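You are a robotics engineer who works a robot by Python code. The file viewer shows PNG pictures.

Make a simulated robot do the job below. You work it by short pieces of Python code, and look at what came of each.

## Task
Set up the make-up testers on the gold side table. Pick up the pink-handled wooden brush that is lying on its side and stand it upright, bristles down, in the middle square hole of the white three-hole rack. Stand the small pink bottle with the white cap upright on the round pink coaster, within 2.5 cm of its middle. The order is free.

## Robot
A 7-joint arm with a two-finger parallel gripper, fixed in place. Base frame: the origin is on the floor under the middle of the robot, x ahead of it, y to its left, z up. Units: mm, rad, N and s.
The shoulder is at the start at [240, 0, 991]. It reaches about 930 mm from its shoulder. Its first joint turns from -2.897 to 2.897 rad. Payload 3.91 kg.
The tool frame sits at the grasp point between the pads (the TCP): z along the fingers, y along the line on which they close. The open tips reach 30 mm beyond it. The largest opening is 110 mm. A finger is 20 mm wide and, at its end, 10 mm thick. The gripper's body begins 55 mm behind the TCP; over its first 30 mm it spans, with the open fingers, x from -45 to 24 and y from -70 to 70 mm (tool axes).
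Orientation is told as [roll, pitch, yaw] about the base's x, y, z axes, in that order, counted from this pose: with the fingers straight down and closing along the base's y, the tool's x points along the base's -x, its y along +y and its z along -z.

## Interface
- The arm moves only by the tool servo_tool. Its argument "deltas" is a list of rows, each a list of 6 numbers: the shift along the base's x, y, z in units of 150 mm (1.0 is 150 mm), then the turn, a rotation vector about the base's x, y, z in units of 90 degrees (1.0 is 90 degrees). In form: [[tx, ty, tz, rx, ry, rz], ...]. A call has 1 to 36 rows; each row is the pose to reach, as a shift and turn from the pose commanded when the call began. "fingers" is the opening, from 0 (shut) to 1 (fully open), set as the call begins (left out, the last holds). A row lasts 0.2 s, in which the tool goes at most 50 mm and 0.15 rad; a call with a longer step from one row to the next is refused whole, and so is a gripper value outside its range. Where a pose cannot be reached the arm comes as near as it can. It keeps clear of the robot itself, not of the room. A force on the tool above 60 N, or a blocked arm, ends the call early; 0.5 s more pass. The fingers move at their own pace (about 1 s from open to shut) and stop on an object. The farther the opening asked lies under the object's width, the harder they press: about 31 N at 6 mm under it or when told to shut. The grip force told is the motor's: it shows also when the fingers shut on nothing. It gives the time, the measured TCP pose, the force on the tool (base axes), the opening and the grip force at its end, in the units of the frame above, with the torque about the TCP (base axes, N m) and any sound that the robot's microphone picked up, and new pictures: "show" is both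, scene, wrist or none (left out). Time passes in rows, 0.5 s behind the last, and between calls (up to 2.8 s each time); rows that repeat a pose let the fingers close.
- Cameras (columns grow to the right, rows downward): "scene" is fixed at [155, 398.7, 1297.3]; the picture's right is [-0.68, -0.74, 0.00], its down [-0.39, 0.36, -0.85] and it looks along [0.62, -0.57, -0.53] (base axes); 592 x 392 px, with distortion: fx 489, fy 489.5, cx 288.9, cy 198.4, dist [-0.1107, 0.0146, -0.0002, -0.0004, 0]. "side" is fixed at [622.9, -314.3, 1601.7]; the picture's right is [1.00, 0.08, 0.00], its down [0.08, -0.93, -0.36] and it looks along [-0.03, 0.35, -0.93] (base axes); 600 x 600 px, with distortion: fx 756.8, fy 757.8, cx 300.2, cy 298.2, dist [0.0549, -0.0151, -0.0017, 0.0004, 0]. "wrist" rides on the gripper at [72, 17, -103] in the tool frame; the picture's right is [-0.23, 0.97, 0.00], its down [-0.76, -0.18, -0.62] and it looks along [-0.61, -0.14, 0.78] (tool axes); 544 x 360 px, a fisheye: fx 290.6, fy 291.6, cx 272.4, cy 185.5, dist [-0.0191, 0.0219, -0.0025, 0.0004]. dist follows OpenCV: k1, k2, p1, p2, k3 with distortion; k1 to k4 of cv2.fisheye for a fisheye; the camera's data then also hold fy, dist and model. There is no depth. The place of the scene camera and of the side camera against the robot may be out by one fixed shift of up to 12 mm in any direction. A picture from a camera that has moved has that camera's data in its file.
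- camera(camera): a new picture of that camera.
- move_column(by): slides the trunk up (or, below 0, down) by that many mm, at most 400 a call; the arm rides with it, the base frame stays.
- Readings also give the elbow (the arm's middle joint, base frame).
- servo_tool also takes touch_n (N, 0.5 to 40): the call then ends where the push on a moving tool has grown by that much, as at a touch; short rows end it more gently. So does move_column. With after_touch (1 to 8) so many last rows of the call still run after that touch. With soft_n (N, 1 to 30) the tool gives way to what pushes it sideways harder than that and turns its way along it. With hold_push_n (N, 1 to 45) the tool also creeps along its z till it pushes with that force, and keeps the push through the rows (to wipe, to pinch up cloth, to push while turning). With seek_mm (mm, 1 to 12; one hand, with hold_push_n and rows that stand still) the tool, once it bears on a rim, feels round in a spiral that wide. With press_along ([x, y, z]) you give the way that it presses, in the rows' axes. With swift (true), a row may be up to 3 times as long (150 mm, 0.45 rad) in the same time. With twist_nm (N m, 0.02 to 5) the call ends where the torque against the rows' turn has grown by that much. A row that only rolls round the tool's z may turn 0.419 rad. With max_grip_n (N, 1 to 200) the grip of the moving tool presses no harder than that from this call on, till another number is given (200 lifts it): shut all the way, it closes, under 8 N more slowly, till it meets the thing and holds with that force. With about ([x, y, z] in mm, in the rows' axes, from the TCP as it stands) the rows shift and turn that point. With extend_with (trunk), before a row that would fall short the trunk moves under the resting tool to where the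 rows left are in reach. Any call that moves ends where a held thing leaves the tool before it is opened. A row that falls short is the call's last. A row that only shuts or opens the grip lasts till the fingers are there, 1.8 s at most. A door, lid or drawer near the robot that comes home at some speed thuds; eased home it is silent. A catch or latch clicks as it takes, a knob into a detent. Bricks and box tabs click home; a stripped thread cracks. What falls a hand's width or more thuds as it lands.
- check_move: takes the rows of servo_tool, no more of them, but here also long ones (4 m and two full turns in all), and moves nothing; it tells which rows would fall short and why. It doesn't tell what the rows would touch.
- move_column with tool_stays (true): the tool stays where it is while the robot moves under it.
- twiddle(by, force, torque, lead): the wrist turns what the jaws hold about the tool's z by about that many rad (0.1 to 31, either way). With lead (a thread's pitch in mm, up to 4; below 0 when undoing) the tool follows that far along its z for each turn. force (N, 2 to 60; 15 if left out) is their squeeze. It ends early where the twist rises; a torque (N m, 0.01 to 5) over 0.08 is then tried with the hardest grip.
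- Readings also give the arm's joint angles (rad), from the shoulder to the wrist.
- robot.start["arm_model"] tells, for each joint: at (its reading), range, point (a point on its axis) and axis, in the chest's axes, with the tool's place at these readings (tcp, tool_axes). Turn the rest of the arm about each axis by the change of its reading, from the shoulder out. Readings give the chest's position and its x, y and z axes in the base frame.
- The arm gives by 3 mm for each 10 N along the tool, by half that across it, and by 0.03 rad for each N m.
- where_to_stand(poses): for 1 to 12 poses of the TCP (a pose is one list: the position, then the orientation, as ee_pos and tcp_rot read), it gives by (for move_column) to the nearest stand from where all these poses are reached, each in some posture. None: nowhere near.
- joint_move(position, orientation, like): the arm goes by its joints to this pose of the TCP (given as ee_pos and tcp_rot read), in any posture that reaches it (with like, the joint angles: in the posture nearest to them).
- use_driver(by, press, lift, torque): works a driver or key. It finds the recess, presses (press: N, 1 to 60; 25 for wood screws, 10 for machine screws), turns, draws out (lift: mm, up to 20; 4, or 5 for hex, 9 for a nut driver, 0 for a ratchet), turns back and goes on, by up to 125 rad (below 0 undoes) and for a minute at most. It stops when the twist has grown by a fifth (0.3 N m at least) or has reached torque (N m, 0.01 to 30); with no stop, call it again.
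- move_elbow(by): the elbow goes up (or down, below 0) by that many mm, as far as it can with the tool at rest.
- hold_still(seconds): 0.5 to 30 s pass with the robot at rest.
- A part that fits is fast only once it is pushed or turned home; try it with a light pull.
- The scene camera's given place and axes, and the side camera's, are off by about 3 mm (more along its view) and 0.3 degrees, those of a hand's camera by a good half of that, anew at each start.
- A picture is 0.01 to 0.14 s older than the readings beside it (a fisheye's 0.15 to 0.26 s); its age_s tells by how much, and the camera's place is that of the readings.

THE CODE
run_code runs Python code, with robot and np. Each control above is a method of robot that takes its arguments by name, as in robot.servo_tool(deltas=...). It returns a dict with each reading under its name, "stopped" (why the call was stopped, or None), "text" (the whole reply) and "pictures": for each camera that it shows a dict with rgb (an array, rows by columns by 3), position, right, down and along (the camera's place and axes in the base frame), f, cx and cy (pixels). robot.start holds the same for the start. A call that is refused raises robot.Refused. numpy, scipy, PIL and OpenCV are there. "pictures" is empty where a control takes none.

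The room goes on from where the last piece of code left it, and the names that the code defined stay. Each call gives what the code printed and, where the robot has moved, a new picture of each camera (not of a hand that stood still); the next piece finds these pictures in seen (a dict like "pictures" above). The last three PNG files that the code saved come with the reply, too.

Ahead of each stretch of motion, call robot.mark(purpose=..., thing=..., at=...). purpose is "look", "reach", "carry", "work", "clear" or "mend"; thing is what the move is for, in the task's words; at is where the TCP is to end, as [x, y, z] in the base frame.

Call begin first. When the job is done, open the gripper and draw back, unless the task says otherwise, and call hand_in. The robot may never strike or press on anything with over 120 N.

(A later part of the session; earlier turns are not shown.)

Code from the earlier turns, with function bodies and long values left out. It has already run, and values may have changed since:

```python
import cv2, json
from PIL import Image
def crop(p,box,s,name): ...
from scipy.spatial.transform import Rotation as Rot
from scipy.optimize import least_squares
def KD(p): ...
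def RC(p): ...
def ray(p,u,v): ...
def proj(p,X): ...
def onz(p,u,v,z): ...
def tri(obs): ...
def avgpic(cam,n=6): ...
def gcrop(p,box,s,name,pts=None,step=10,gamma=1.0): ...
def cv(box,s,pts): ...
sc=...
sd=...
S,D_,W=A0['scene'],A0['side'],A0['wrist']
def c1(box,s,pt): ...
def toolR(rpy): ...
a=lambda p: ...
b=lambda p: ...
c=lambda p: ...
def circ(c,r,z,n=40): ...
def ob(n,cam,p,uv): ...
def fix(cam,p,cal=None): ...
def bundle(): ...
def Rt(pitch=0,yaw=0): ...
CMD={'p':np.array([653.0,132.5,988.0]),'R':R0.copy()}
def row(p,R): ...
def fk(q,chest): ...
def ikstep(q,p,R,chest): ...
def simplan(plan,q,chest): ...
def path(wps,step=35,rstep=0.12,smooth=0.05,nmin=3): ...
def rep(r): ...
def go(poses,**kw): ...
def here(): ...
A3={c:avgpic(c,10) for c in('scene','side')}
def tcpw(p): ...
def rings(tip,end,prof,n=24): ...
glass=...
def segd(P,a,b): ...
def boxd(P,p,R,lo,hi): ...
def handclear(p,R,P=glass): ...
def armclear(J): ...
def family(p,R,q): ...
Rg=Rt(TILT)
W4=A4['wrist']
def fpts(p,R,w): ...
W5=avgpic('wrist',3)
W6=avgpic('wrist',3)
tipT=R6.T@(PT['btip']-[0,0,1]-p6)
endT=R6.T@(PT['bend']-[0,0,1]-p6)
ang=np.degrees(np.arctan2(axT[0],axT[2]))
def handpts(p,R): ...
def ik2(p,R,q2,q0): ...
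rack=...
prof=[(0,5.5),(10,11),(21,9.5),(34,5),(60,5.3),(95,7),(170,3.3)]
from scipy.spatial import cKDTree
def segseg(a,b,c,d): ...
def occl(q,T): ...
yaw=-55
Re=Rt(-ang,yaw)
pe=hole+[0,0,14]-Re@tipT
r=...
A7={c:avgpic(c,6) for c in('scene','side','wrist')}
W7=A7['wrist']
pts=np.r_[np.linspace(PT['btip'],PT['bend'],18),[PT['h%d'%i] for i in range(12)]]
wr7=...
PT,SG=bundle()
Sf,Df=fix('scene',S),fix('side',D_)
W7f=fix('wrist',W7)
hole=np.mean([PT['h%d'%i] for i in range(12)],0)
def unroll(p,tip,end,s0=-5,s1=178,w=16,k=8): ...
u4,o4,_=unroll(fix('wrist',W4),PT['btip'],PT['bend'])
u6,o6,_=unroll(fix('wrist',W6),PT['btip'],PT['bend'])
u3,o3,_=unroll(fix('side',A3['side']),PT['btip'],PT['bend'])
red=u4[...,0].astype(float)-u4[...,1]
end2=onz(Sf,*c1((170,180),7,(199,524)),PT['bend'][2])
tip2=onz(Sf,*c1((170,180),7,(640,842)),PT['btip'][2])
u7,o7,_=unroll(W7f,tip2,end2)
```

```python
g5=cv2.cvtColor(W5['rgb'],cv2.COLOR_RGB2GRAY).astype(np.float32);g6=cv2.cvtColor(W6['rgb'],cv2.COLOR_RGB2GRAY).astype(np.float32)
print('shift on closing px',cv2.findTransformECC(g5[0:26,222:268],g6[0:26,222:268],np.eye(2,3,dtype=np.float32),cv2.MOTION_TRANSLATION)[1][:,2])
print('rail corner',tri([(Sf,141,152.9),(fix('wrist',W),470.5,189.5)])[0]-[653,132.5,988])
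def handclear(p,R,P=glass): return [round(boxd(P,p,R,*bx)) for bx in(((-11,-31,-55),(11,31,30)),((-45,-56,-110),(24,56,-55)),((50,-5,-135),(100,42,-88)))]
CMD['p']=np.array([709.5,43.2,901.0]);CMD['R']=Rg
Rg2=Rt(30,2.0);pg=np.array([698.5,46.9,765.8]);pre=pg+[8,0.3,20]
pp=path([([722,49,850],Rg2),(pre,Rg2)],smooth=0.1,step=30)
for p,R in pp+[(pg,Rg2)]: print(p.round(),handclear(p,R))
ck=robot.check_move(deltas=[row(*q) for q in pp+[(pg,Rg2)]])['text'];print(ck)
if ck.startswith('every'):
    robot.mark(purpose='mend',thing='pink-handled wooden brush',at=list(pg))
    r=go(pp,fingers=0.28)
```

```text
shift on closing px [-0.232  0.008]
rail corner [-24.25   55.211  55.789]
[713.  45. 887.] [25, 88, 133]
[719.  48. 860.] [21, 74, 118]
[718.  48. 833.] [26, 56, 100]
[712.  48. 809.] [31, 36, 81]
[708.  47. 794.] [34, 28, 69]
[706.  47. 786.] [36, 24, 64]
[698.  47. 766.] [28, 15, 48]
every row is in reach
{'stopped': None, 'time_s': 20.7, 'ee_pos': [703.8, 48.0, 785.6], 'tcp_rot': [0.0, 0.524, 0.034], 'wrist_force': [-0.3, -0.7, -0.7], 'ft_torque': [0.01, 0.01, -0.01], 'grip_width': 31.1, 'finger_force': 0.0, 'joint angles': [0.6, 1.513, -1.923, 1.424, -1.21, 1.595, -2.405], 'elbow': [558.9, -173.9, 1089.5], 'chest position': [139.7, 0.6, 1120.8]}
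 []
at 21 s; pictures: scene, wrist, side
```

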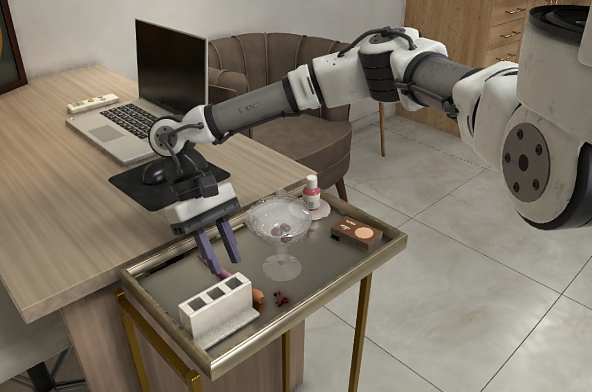

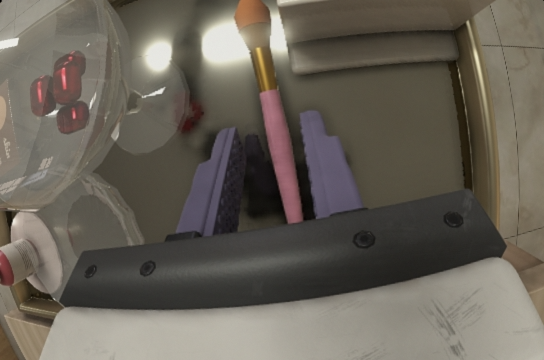

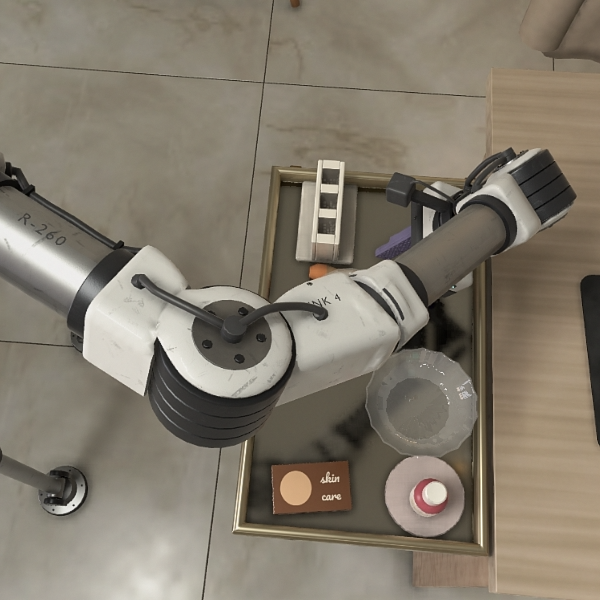

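```python
A8={c:avgpic(c,6) for c in('scene','side','wrist')};W8=A8['wrist'];W8f=fix('wrist',W8);print(tcpw(W8)[0],CMD['p'],fk(r['joint angles'],np.array(r['chest position']))[0])
ax2=(end2-tip2)/np.linalg.norm(end2-tip2);tip2=np.array([601.2,43.6,744.8]);end2=np.array([771.0,49.3,738.0])
u8,o8,e8=unroll(W8f,tip2,end2);print(e8)
u9,o9,e9=unroll(fix('side',A8['side']),tip2,end2);print(e9)
u10,o10,e10=unroll(fix('scene',A7['scene']),tip2,end2);print(e10)
Image.fromarray(np.vstack([o8,o9,o10])).save('a.png')
gcrop(W8,(0,0,380,260),3,'b.png',proj(W8f,glass),step=20)
```

```text
[703.269  46.142 784.686] [706.5  47.2 785.8] [704.221  48.366 784.484]
[-0.037  0.994 -0.098]
[-0.015  0.921  0.389]
[-0.05   0.819 -0.572]
at 21 s; pictures: a.png, b.png
```

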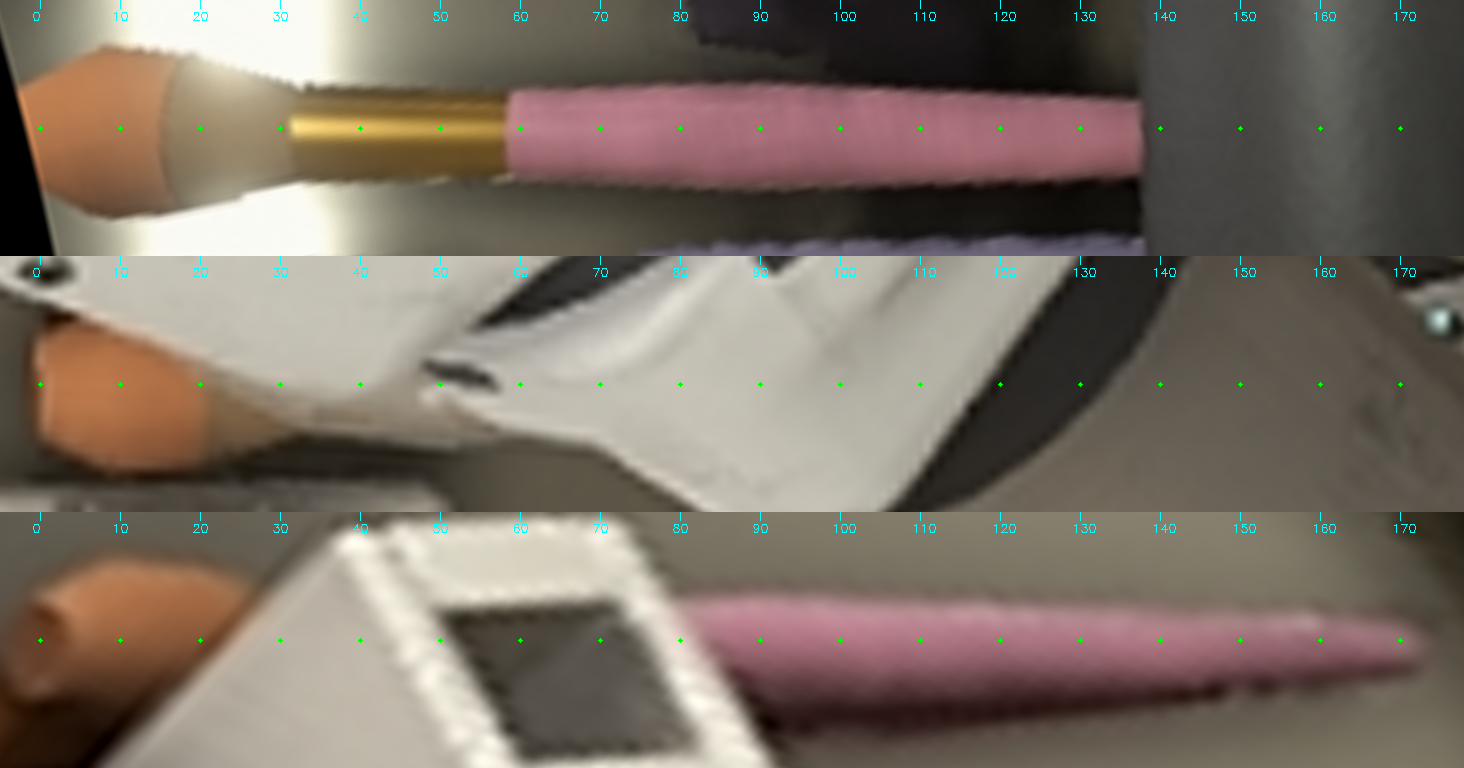

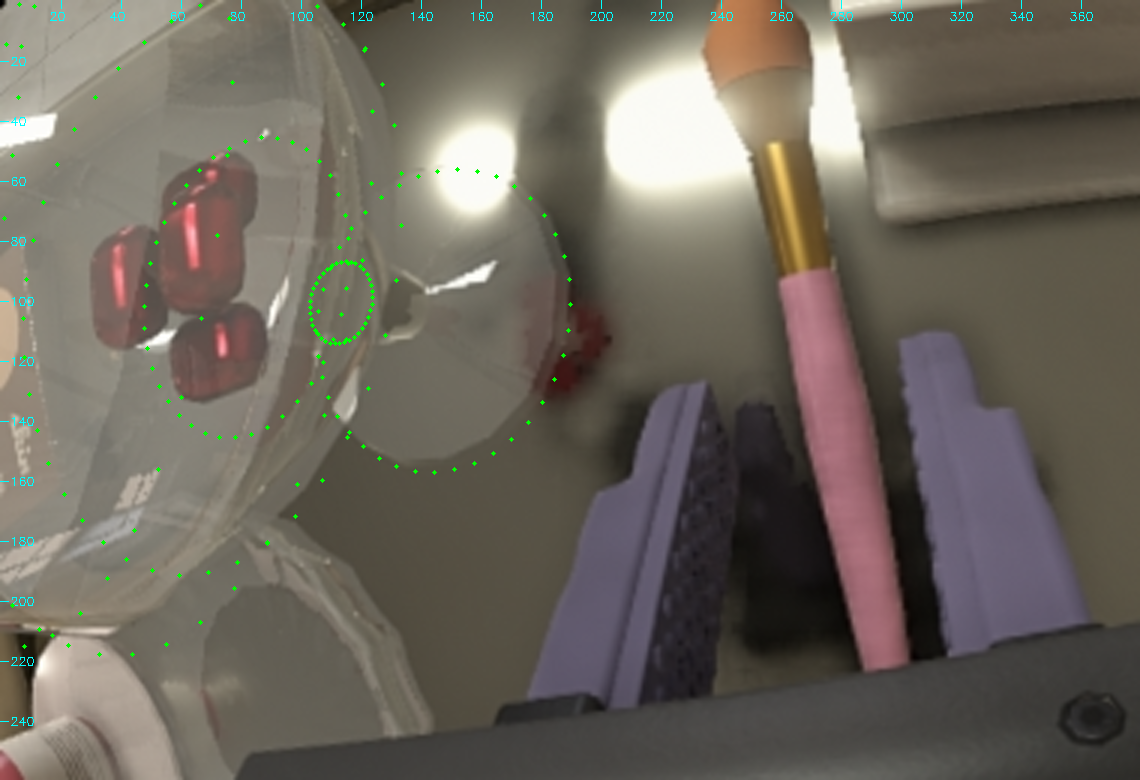

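```python
robot.mark(purpose='mend',thing='pink-handled wooden brush',at=[699,48,765.5])
pp=[(np.array(p,float),Rg2) for p in[(703.5,48.4,778),(701,49,771),(700.7,49,768.5),(700.7,49,767),(700.7,49,766),(700.7,49,765),(700.7,49,764),(700.7,49,763)]]
r=go(pp,touch_n=2.5)
W9=avgpic('wrist',3);p9,R9=tcpw(W9);print(p9)
CMD['p']=(p9+np.array(r['ee_pos']))/2
if r['stopped'] and CMD['p'][2]<768:
    r=go([here(),here()],fingers=0,max_grip_n=14)
W10=avgpic('wrist',3)
Image.fromarray(np.vstack([unroll(fix('wrist',w),tip2,end2)[1] for w in(W9,W10)])).save('a.png')
```

```text
RESYNC p from reading
{'stopped': "stopped in row 8: the force on the tool changed by as much as was asked; the commanded pose now lies on the row's line, as far along as the tool got", 'time_s': 23.1, 'ee_pos': [698.8, 47.4, 764.7], 'tcp_rot': [0.0, 0.524, 0.034], 'wrist_force': [0.1, 0.3, 0.7], 'ft_torque': [-0.01, 0.01, -0.01], 'grip_width': 31.1, 'finger_force': 0.0, 'joint angles': [0.597, 1.485, -1.944, 1.417, -1.232, 1.571, -2.405], 'elbow': [554.8, -176.4, 1076.3], 'chest position': [139.7, 0.6, 1120.8]}
time_s: 23.1
ee_pos: [698.8, 47.4, 764.7]
tcp_rot: [0.0, 0.524, 0.034]
wrist_force: [0.1, 0.3, 0.7]
ft_torque: [-0.01, 0.01, -0.01]
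grip_width: 31.1
finger_force: 0.0
joint angles: [0.597, 1.485, -1.9 []
[699.278  46.874 766.718]
{'stopped': None, 'time_s': 25.0, 'ee_pos': [698.8, 47.3, 764.7], 'tcp_rot': [0.0, 0.524, 0.034], 'wrist_force': [-0.2, 0.3, 0.4], 'ft_torque': [-0.01, 0.01, -0.02], 'grip_width': 12.1, 'finger_force': 11.8, 'joint angles': [0.597, 1.485, -1.944, 1.419, -1.232, 1.571, -2.405], 'elbow': [554.8, -176.4, 1076.3], 'chest position': [139.7, 0.6, 1120.8]}
 []
at 25 s; pictures: scene, wrist, side, a.png
```

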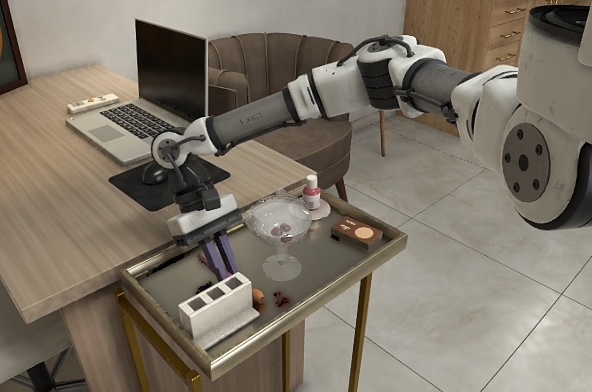

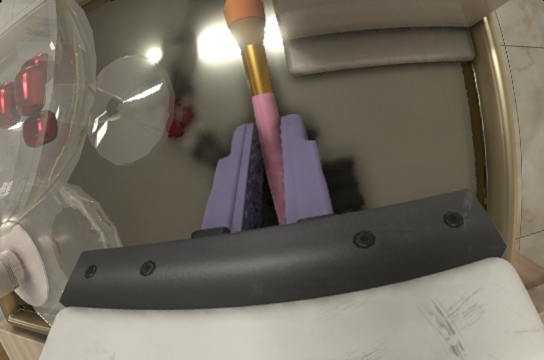

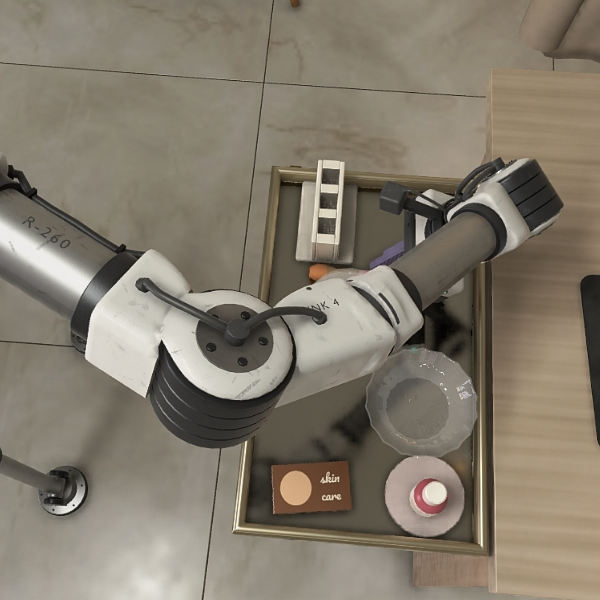

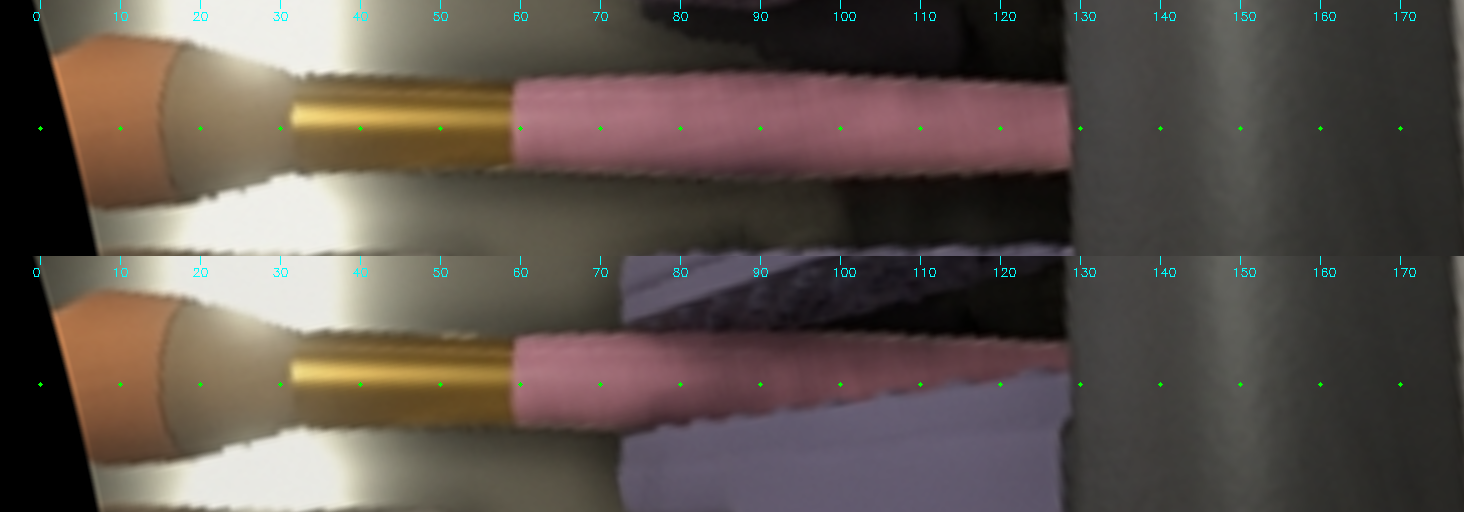

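```python
pgr=CMD['p'].copy()
tipT=Rg2.T@(tip2+[0,.4,0]-pgr);endT=Rg2.T@(end2+[0,.4,0]-pgr);print(tipT,endT)
robot.mark(purpose='carry',thing='pink-handled wooden brush',at=[603,136,912])
r=go(path([(pgr+[9,-1,25],Rg2)],step=12,smooth=0))
W11=avgpic('wrist',3)
def astool(w):
    q=dict(fix('wrist',W10));q['rgb']=w['rgb'];return q
Image.fromarray(np.vstack([unroll(astool(w),tip2,end2)[1] for w in(W10,W11)])).save('a.png')
S11=avgpic('scene',3)
gcrop(S11,(170,200,290,330),8,'b.png',proj(Sf,np.linspace(CMD['p']+Rg2@tipT,CMD['p']+Rg2@endT,18)))
```

```text
[74.32   0.279 67.052] [-76.214   0.05  -12.007]
{'stopped': None, 'time_s': 26.5, 'ee_pos': [707.9, 48.3, 790.3], 'tcp_rot': [0.0, 0.524, 0.034], 'wrist_force': [0.4, 0.7, 0.3], 'ft_torque': [0.04, -0.04, 0.0], 'grip_width': 12.1, 'finger_force': 12.0, 'joint angles': [0.593, 1.517, -1.915, 1.41, -1.206, 1.607, -2.41], 'elbow': [557.3, -174.9, 1088.7], 'chest position': [139.7, 0.6, 1120.8]}
 []
at 27 s; pictures: scene, wrist, side, a.png, b.png
```

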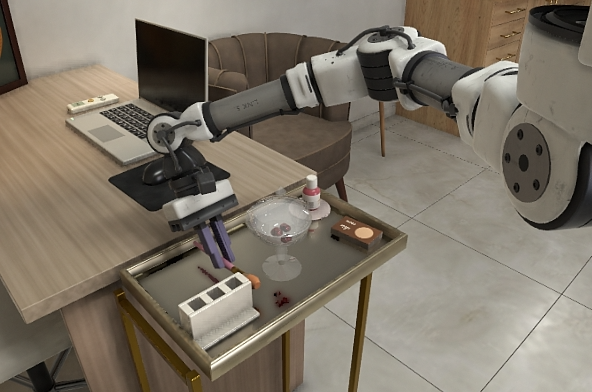

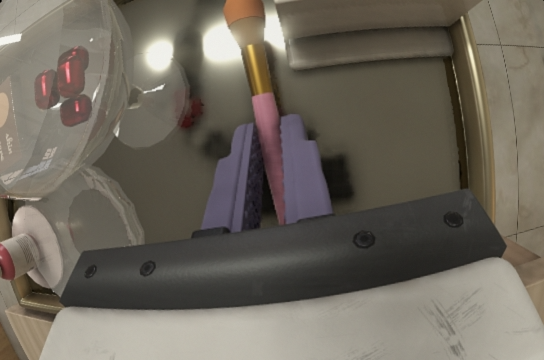

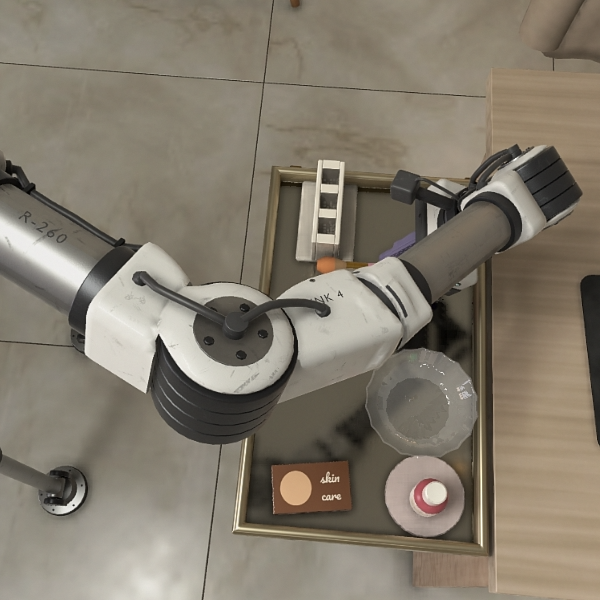

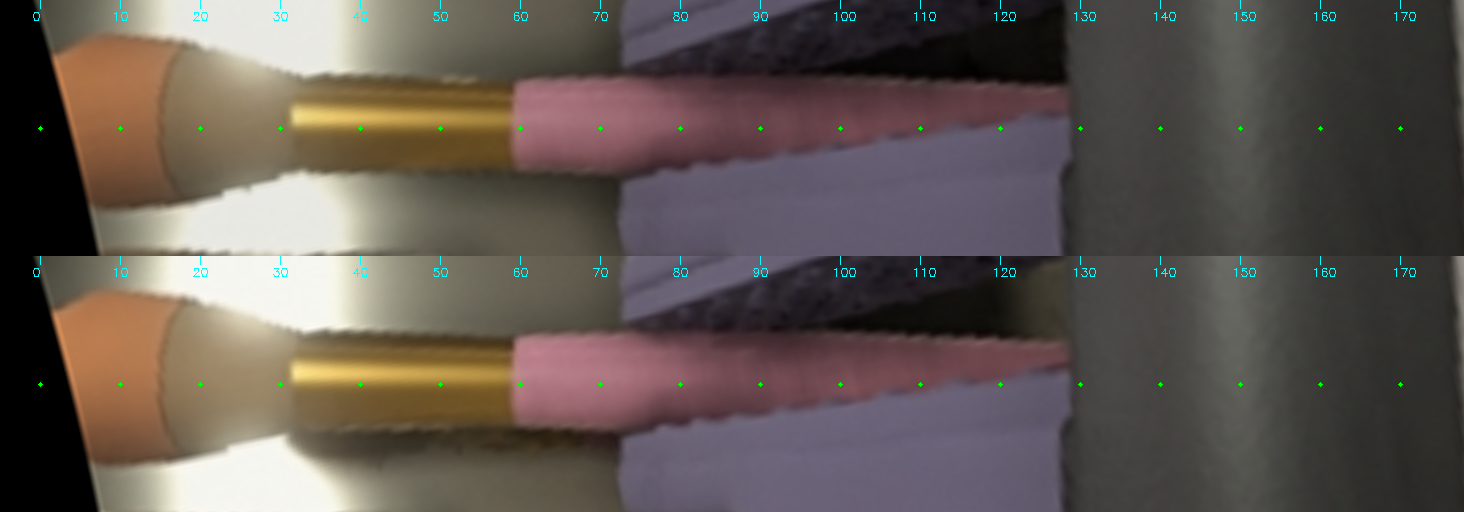

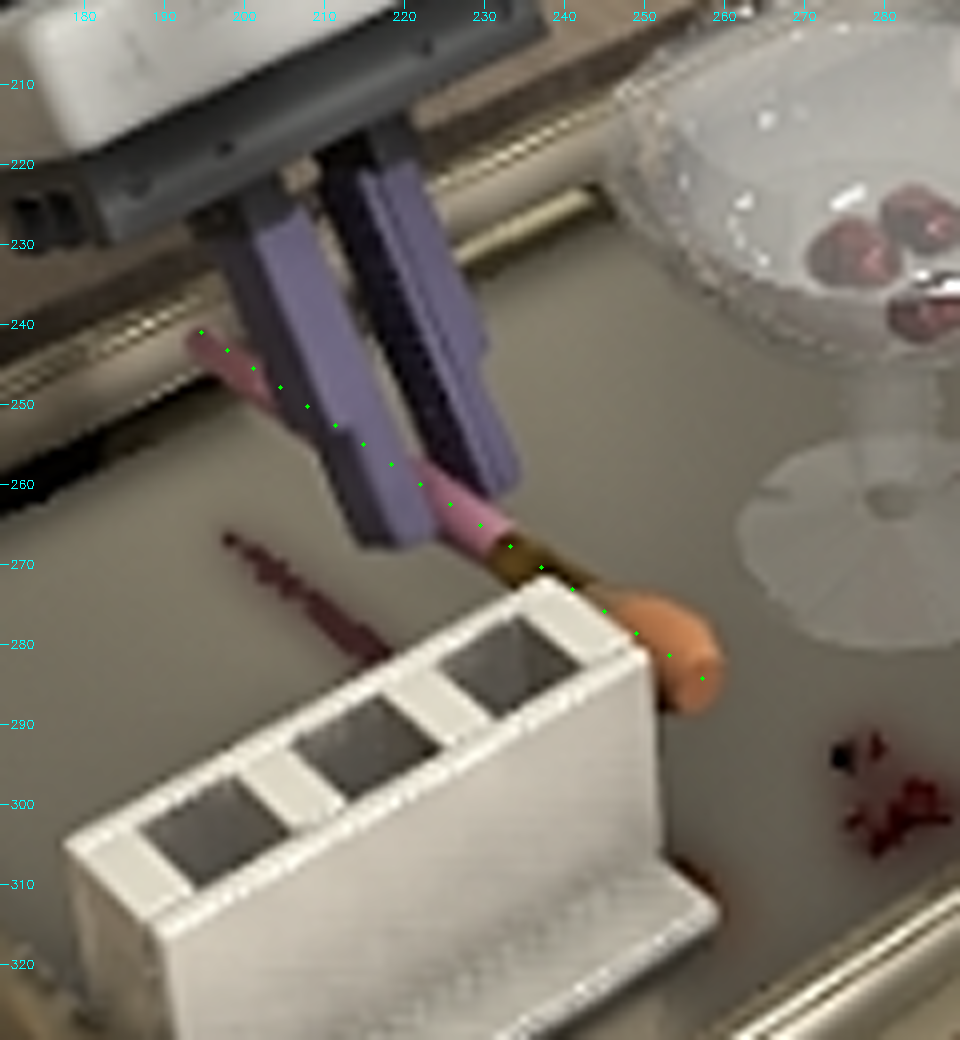

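```python
axT=(tipT-endT)/np.linalg.norm(tipT-endT);ang=np.degrees(np.arctan2(axT[0],axT[2]))
prof=[(0,5.5),(10,10.7),(21,9.5),(34,6),(60,5.3),(90,6.5),(170,3.4)]
rack=np.array([[hole[0]+x,hole[1]+y,z] for x in np.linspace(-16,16,9) for y in np.linspace(-56,56,29) for z in np.linspace(735,795,16)])
yaw=-55;Re=Rt(-ang,yaw);pe=np.r_[hole[:2],794+12]-Re@tipT;print(ang,pe)
pp=path([([722,46,850],Rg2),([690,90,912],Rt(-8,yaw*.4)),(pe+[0,0,14],Re),(pe,Re)],smooth=0.03,step=26,rstep=0.10)
cl=[]
for p,R in pp:
    B=rings(p+R@tipT,p+R@endT,prof);cl.append([cKDTree(rack).query(B)[0].min(),cKDTree(glass).query(B)[0].min()]+handclear(p,R))
cl=np.array(cl);print(len(pp),cl[:,0].round(),cl.min(0))
ck=robot.check_move(deltas=[row(*q) for q in pp+[(pe-[0,0,70],Re)]])['text'];print(ck)
if ck.startswith('every') and cl[:,1:].min()>12 and cl[:,0].min()>4:
    robot.mark(purpose='carry',thing='pink-handled wooden brush',at=list(pe))
    r=go(pp)
```

```text
62.29201759873422 [603.27  136.527 902.974]
24 [ 7. 10. 23. 24. 25. 26. 27. 29. 32. 33. 34. 31. 28. 24. 22. 20. 19. 19.
 19. 20. 22. 21. 15. 11.] [ 6.609 24.175 22.    32.    75.   ]
every row is in reach
{'stopped': None, 'time_s': 31.7, 'ee_pos': [604.1, 139.0, 902.1], 'tcp_rot': [-0.006, -1.089, -0.951], 'wrist_force': [-0.2, 0.0, 0.2], 'ft_torque': [0.02, 0.02, -0.02], 'grip_width': 12.1, 'finger_force': 12.1, 'joint angles': [0.028, 1.913, -2.169, 2.142, -1.742, 1.969, -0.15], 'elbow': [583.8, 20.3, 1223.2], 'chest position': [140.2, -0.5, 1122.3]}
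 []
at 32 s; pictures: scene, wrist, side
```

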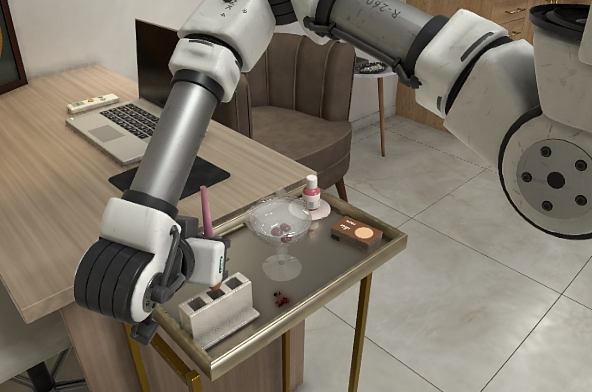

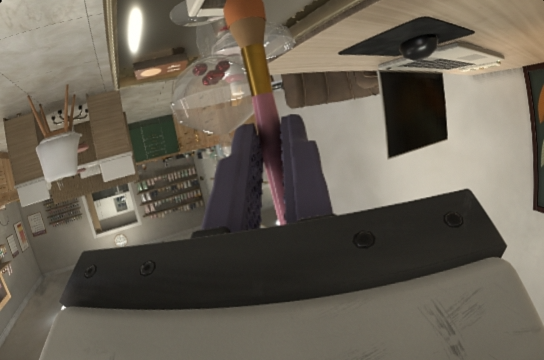

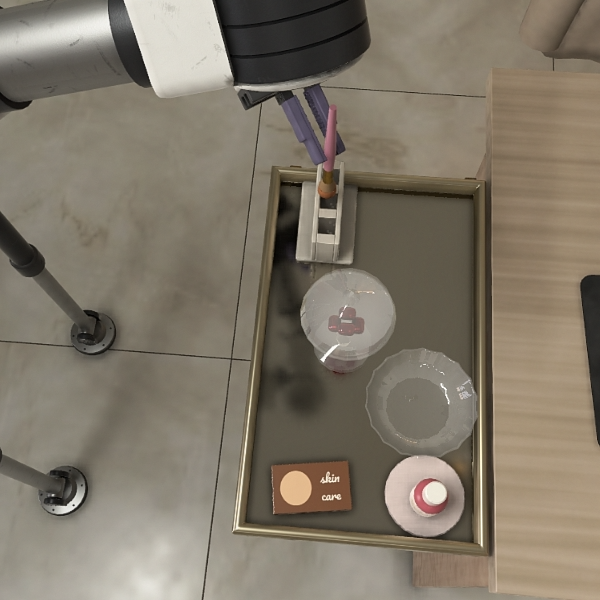

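```python
B1={c:avgpic(c,10) for c in('scene','side','wrist')};print(tcpw(B1['wrist'])[0],CMD['p'])
hc=np.array([tri([(Sf,*a_),(Df,*b_)])[0] for a_,b_ in zip(sc,sd)]);hS=hc.mean(0);print('hole by fixed cams',hS,hc[4:8].mean(0))
t0=np.r_[hS[:2],806];e0=t0+[0,0,170]
pts=np.r_[rings(t0,e0,[(0,5.5),(10,10.6),(170,3.4)]),hc]
gcrop(B1['scene'],(195,270,240,310),22,'a.png',proj(Sf,pts),step=5)
gcrop(B1['side'],(305,95,355,225),11,'b.png',proj(Df,pts),step=5)
gcrop(B1['scene'],(185,175,225,245),14,'c.png',proj(Sf,pts),step=5)
```

```text
[603.157 138.848 902.873] [603.27  136.527 902.974]
hole by fixed cams [617.611 116.395 792.901] [617.585 116.322 792.958]
at 32 s; pictures: a.png, b.png, c.png
```

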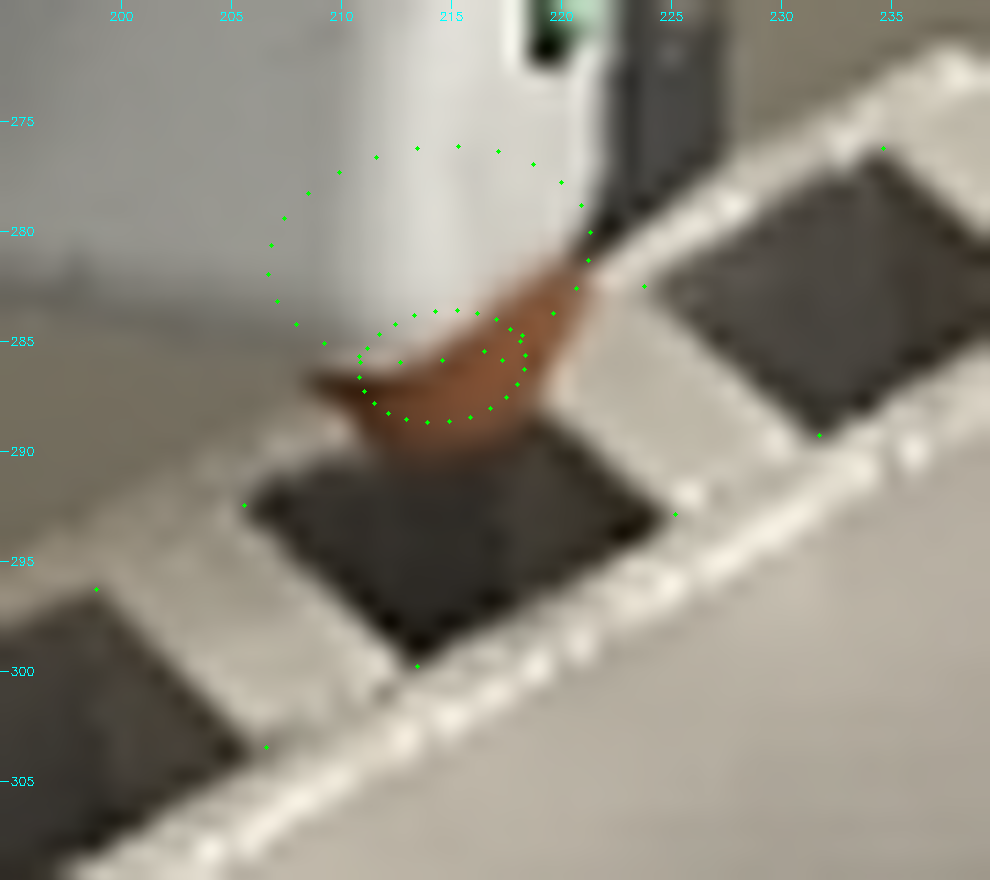

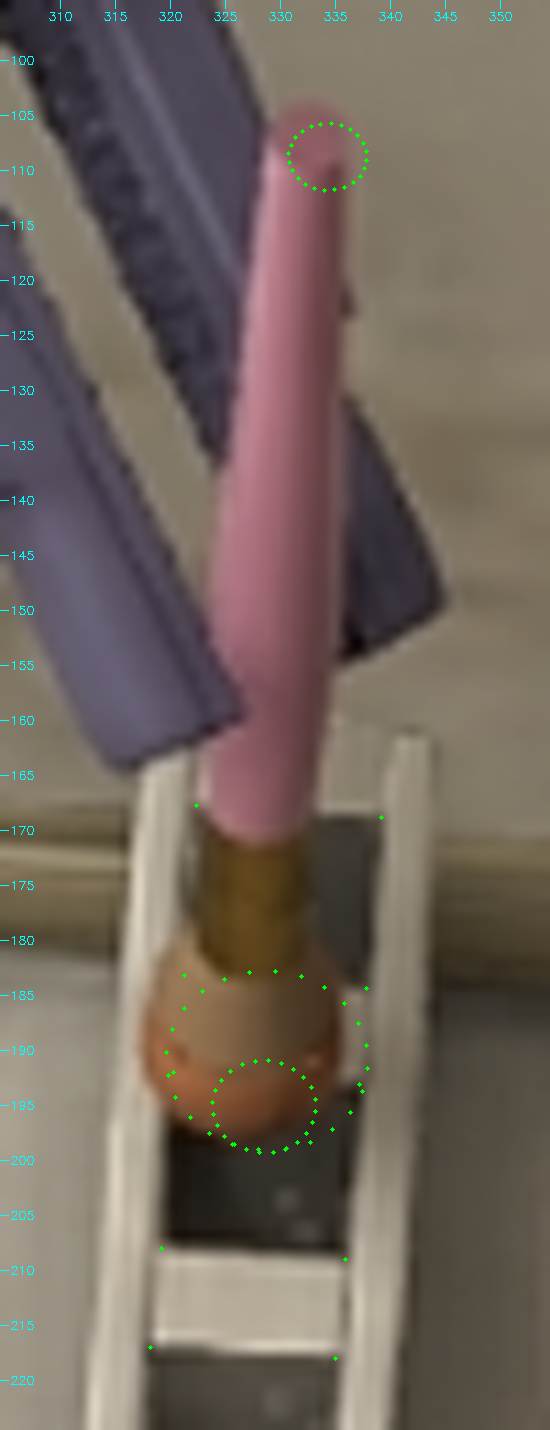

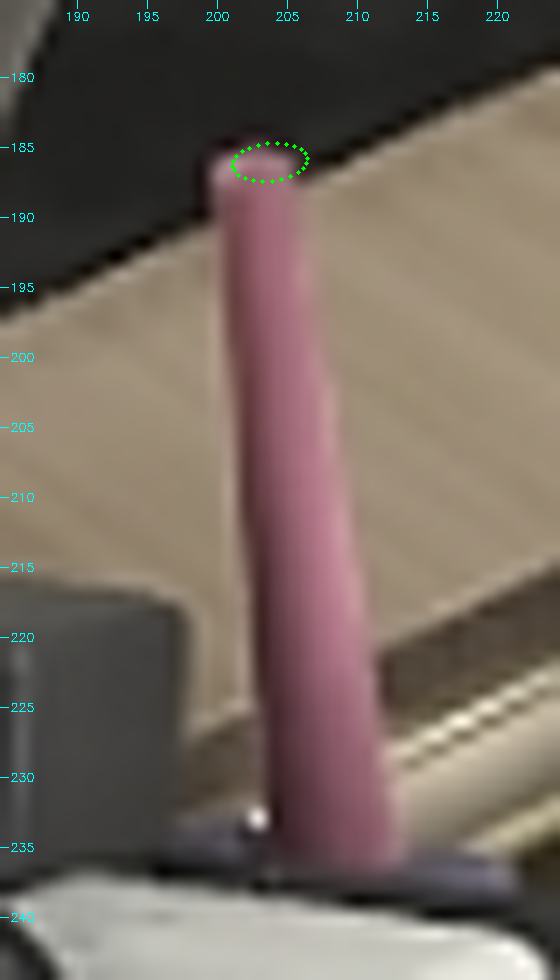

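```python
eE=tri([(Sf,202.6,186.6),(Df,332.5,106.9)]);print(eE,eE[0]-e0)
def fit(x):
    t=x;ax=(eE[0]-t);L=np.linalg.norm(ax);ax=ax/L
    return np.r_[proj(Sf,t)[0]-(214.4,287.8),(proj(Df,t+10*ax)[0]-(326.6,189.3))*2,(L-170)*.7]
s=least_squares(fit,t0);tE=s.x;print(tE,tE-t0,s.fun)
pts=np.r_[rings(tE,eE[0],[(0,5.7),(10,10.6),(20,9.6),(170,3.4)]),hc]
gcrop(B1['scene'],(195,270,240,310),20,'a.png',proj(Sf,pts),step=5)
gcrop(B1['side'],(308,170,348,220),22,'b.png',proj(Df,pts),step=5)
Image.fromarray(np.vstack([unroll(astool(w),tip2,end2)[1] for w in(W11,B1['wrist'])])).save('c.png')
im=B1['side']['rgb'].astype(float);print(np.arange(314,340));print((im[188:191,314:340,0]-im[188:191,314:340,2]).mean(0).round())
print('hole centre px',proj(Df,hS))
```

```text
(array([616.152, 118.504, 976.443]), [0.5, 0.5]) [-1.46   2.109  0.443]
[614.921 118.27  806.059] [-2.69   1.875  0.059] [ 0.221 -0.186  0.024 -0.125  0.272]
[314 315 316 317 318 319 320 321 322 323 324 325 326 327 328 329 330 331
 332 333 334 335 336 337 338 339]
[22. 24. 30. 48. 73. 85. 81. 73. 67. 65. 62. 59. 56. 52. 48. 45. 42. 40.
 39. 40. 42. 40. 34. 27. 24. 25.]
hole centre px [[328.117 200.425]]
at 32 s; pictures: a.png, b.png, c.png
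```

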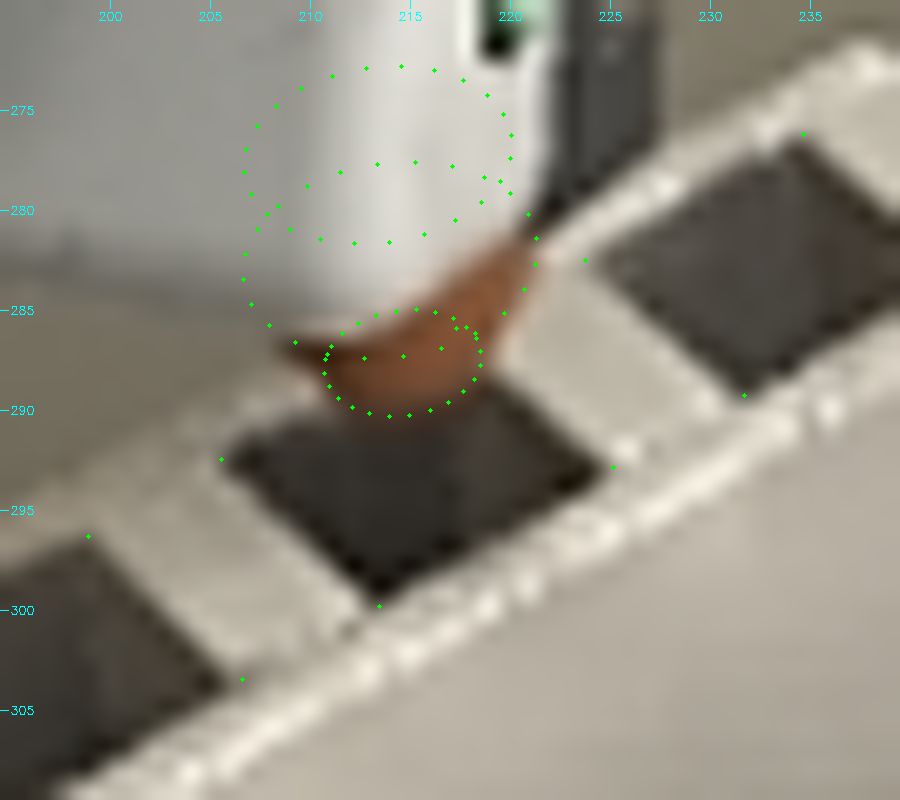

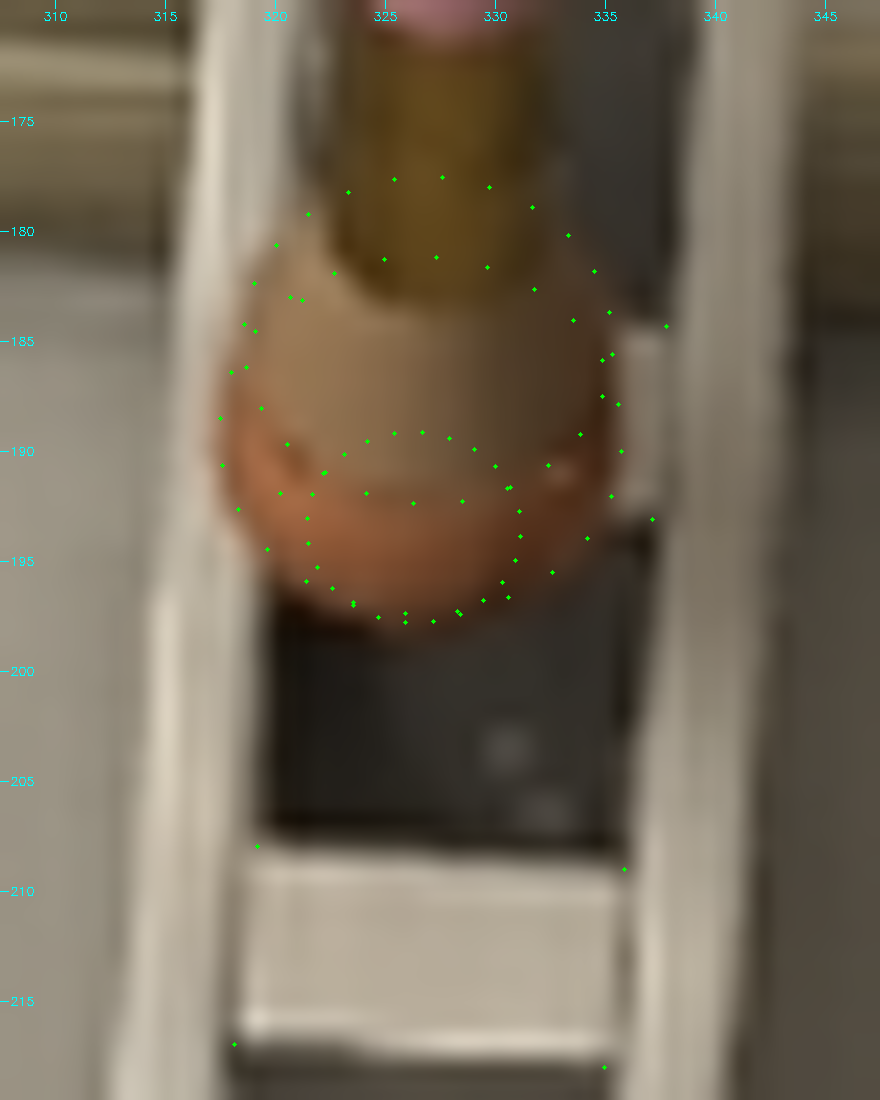

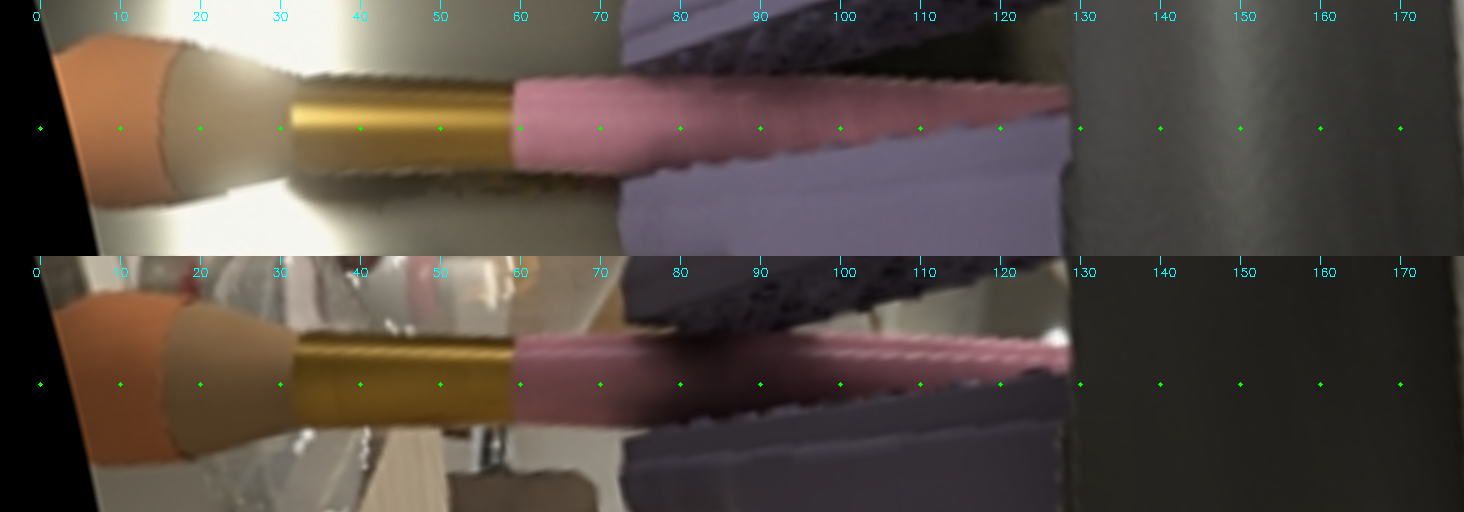

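```python
p0=CMD['p'].copy()
robot.mark(purpose='carry',thing='pink-handled wooden brush',at=list(p0+[2.7,-1.6,-66]))
pp=[(p0+d,Re) for d in np.array([(1.5,-0.9,-3),(2.7,-1.6,-7),(2.7,-1.6,-11.5),(2.7,-1.6,-15),(2.7,-1.6,-17)])]
r=go(pp,touch_n=2.5)
B2={c:avgpic(c,10) for c in('scene','side','wrist')};print(tcpw(B2['wrist'])[0],CMD['p'])
t0=np.r_[hS[:2],789];e0=t0+(eE[0]-tE)
pts=np.r_[rings(t0,e0,[(10,10.6),(20,9.6),(170,3.4)]),hc]
gcrop(B2['scene'],(185,185,240,310),10,'a.png',proj(Sf,pts),step=5)
gcrop(B2['side'],(308,108,348,220),12,'b.png',proj(Df,pts),step=5)
gcrop(B2['wrist'],(170,0,320,70),8,'c.png',proj(fix('wrist',B2['wrist']),pts),step=10)
```

```text
{'stopped': None, 'time_s': 33.1, 'ee_pos': [606.9, 137.0, 885.6], 'tcp_rot': [-0.009, -1.088, -0.95], 'wrist_force': [0.3, -0.4, 0.4], 'ft_torque': [-0.02, 0.01, 0.01], 'grip_width': 12.1, 'finger_force': 11.7, 'joint angles': [-0.016, 1.927, -2.244, 2.122, -1.738, 1.901, -0.131], 'elbow': [585.4, 33.6, 1226.4], 'chest position': [140.1, -0.5, 1120.7]}
 []
[606.619 137.048 884.697] [605.97  134.927 885.974]
at 33 s; pictures: scene, wrist, side, a.png, b.png, c.png
```

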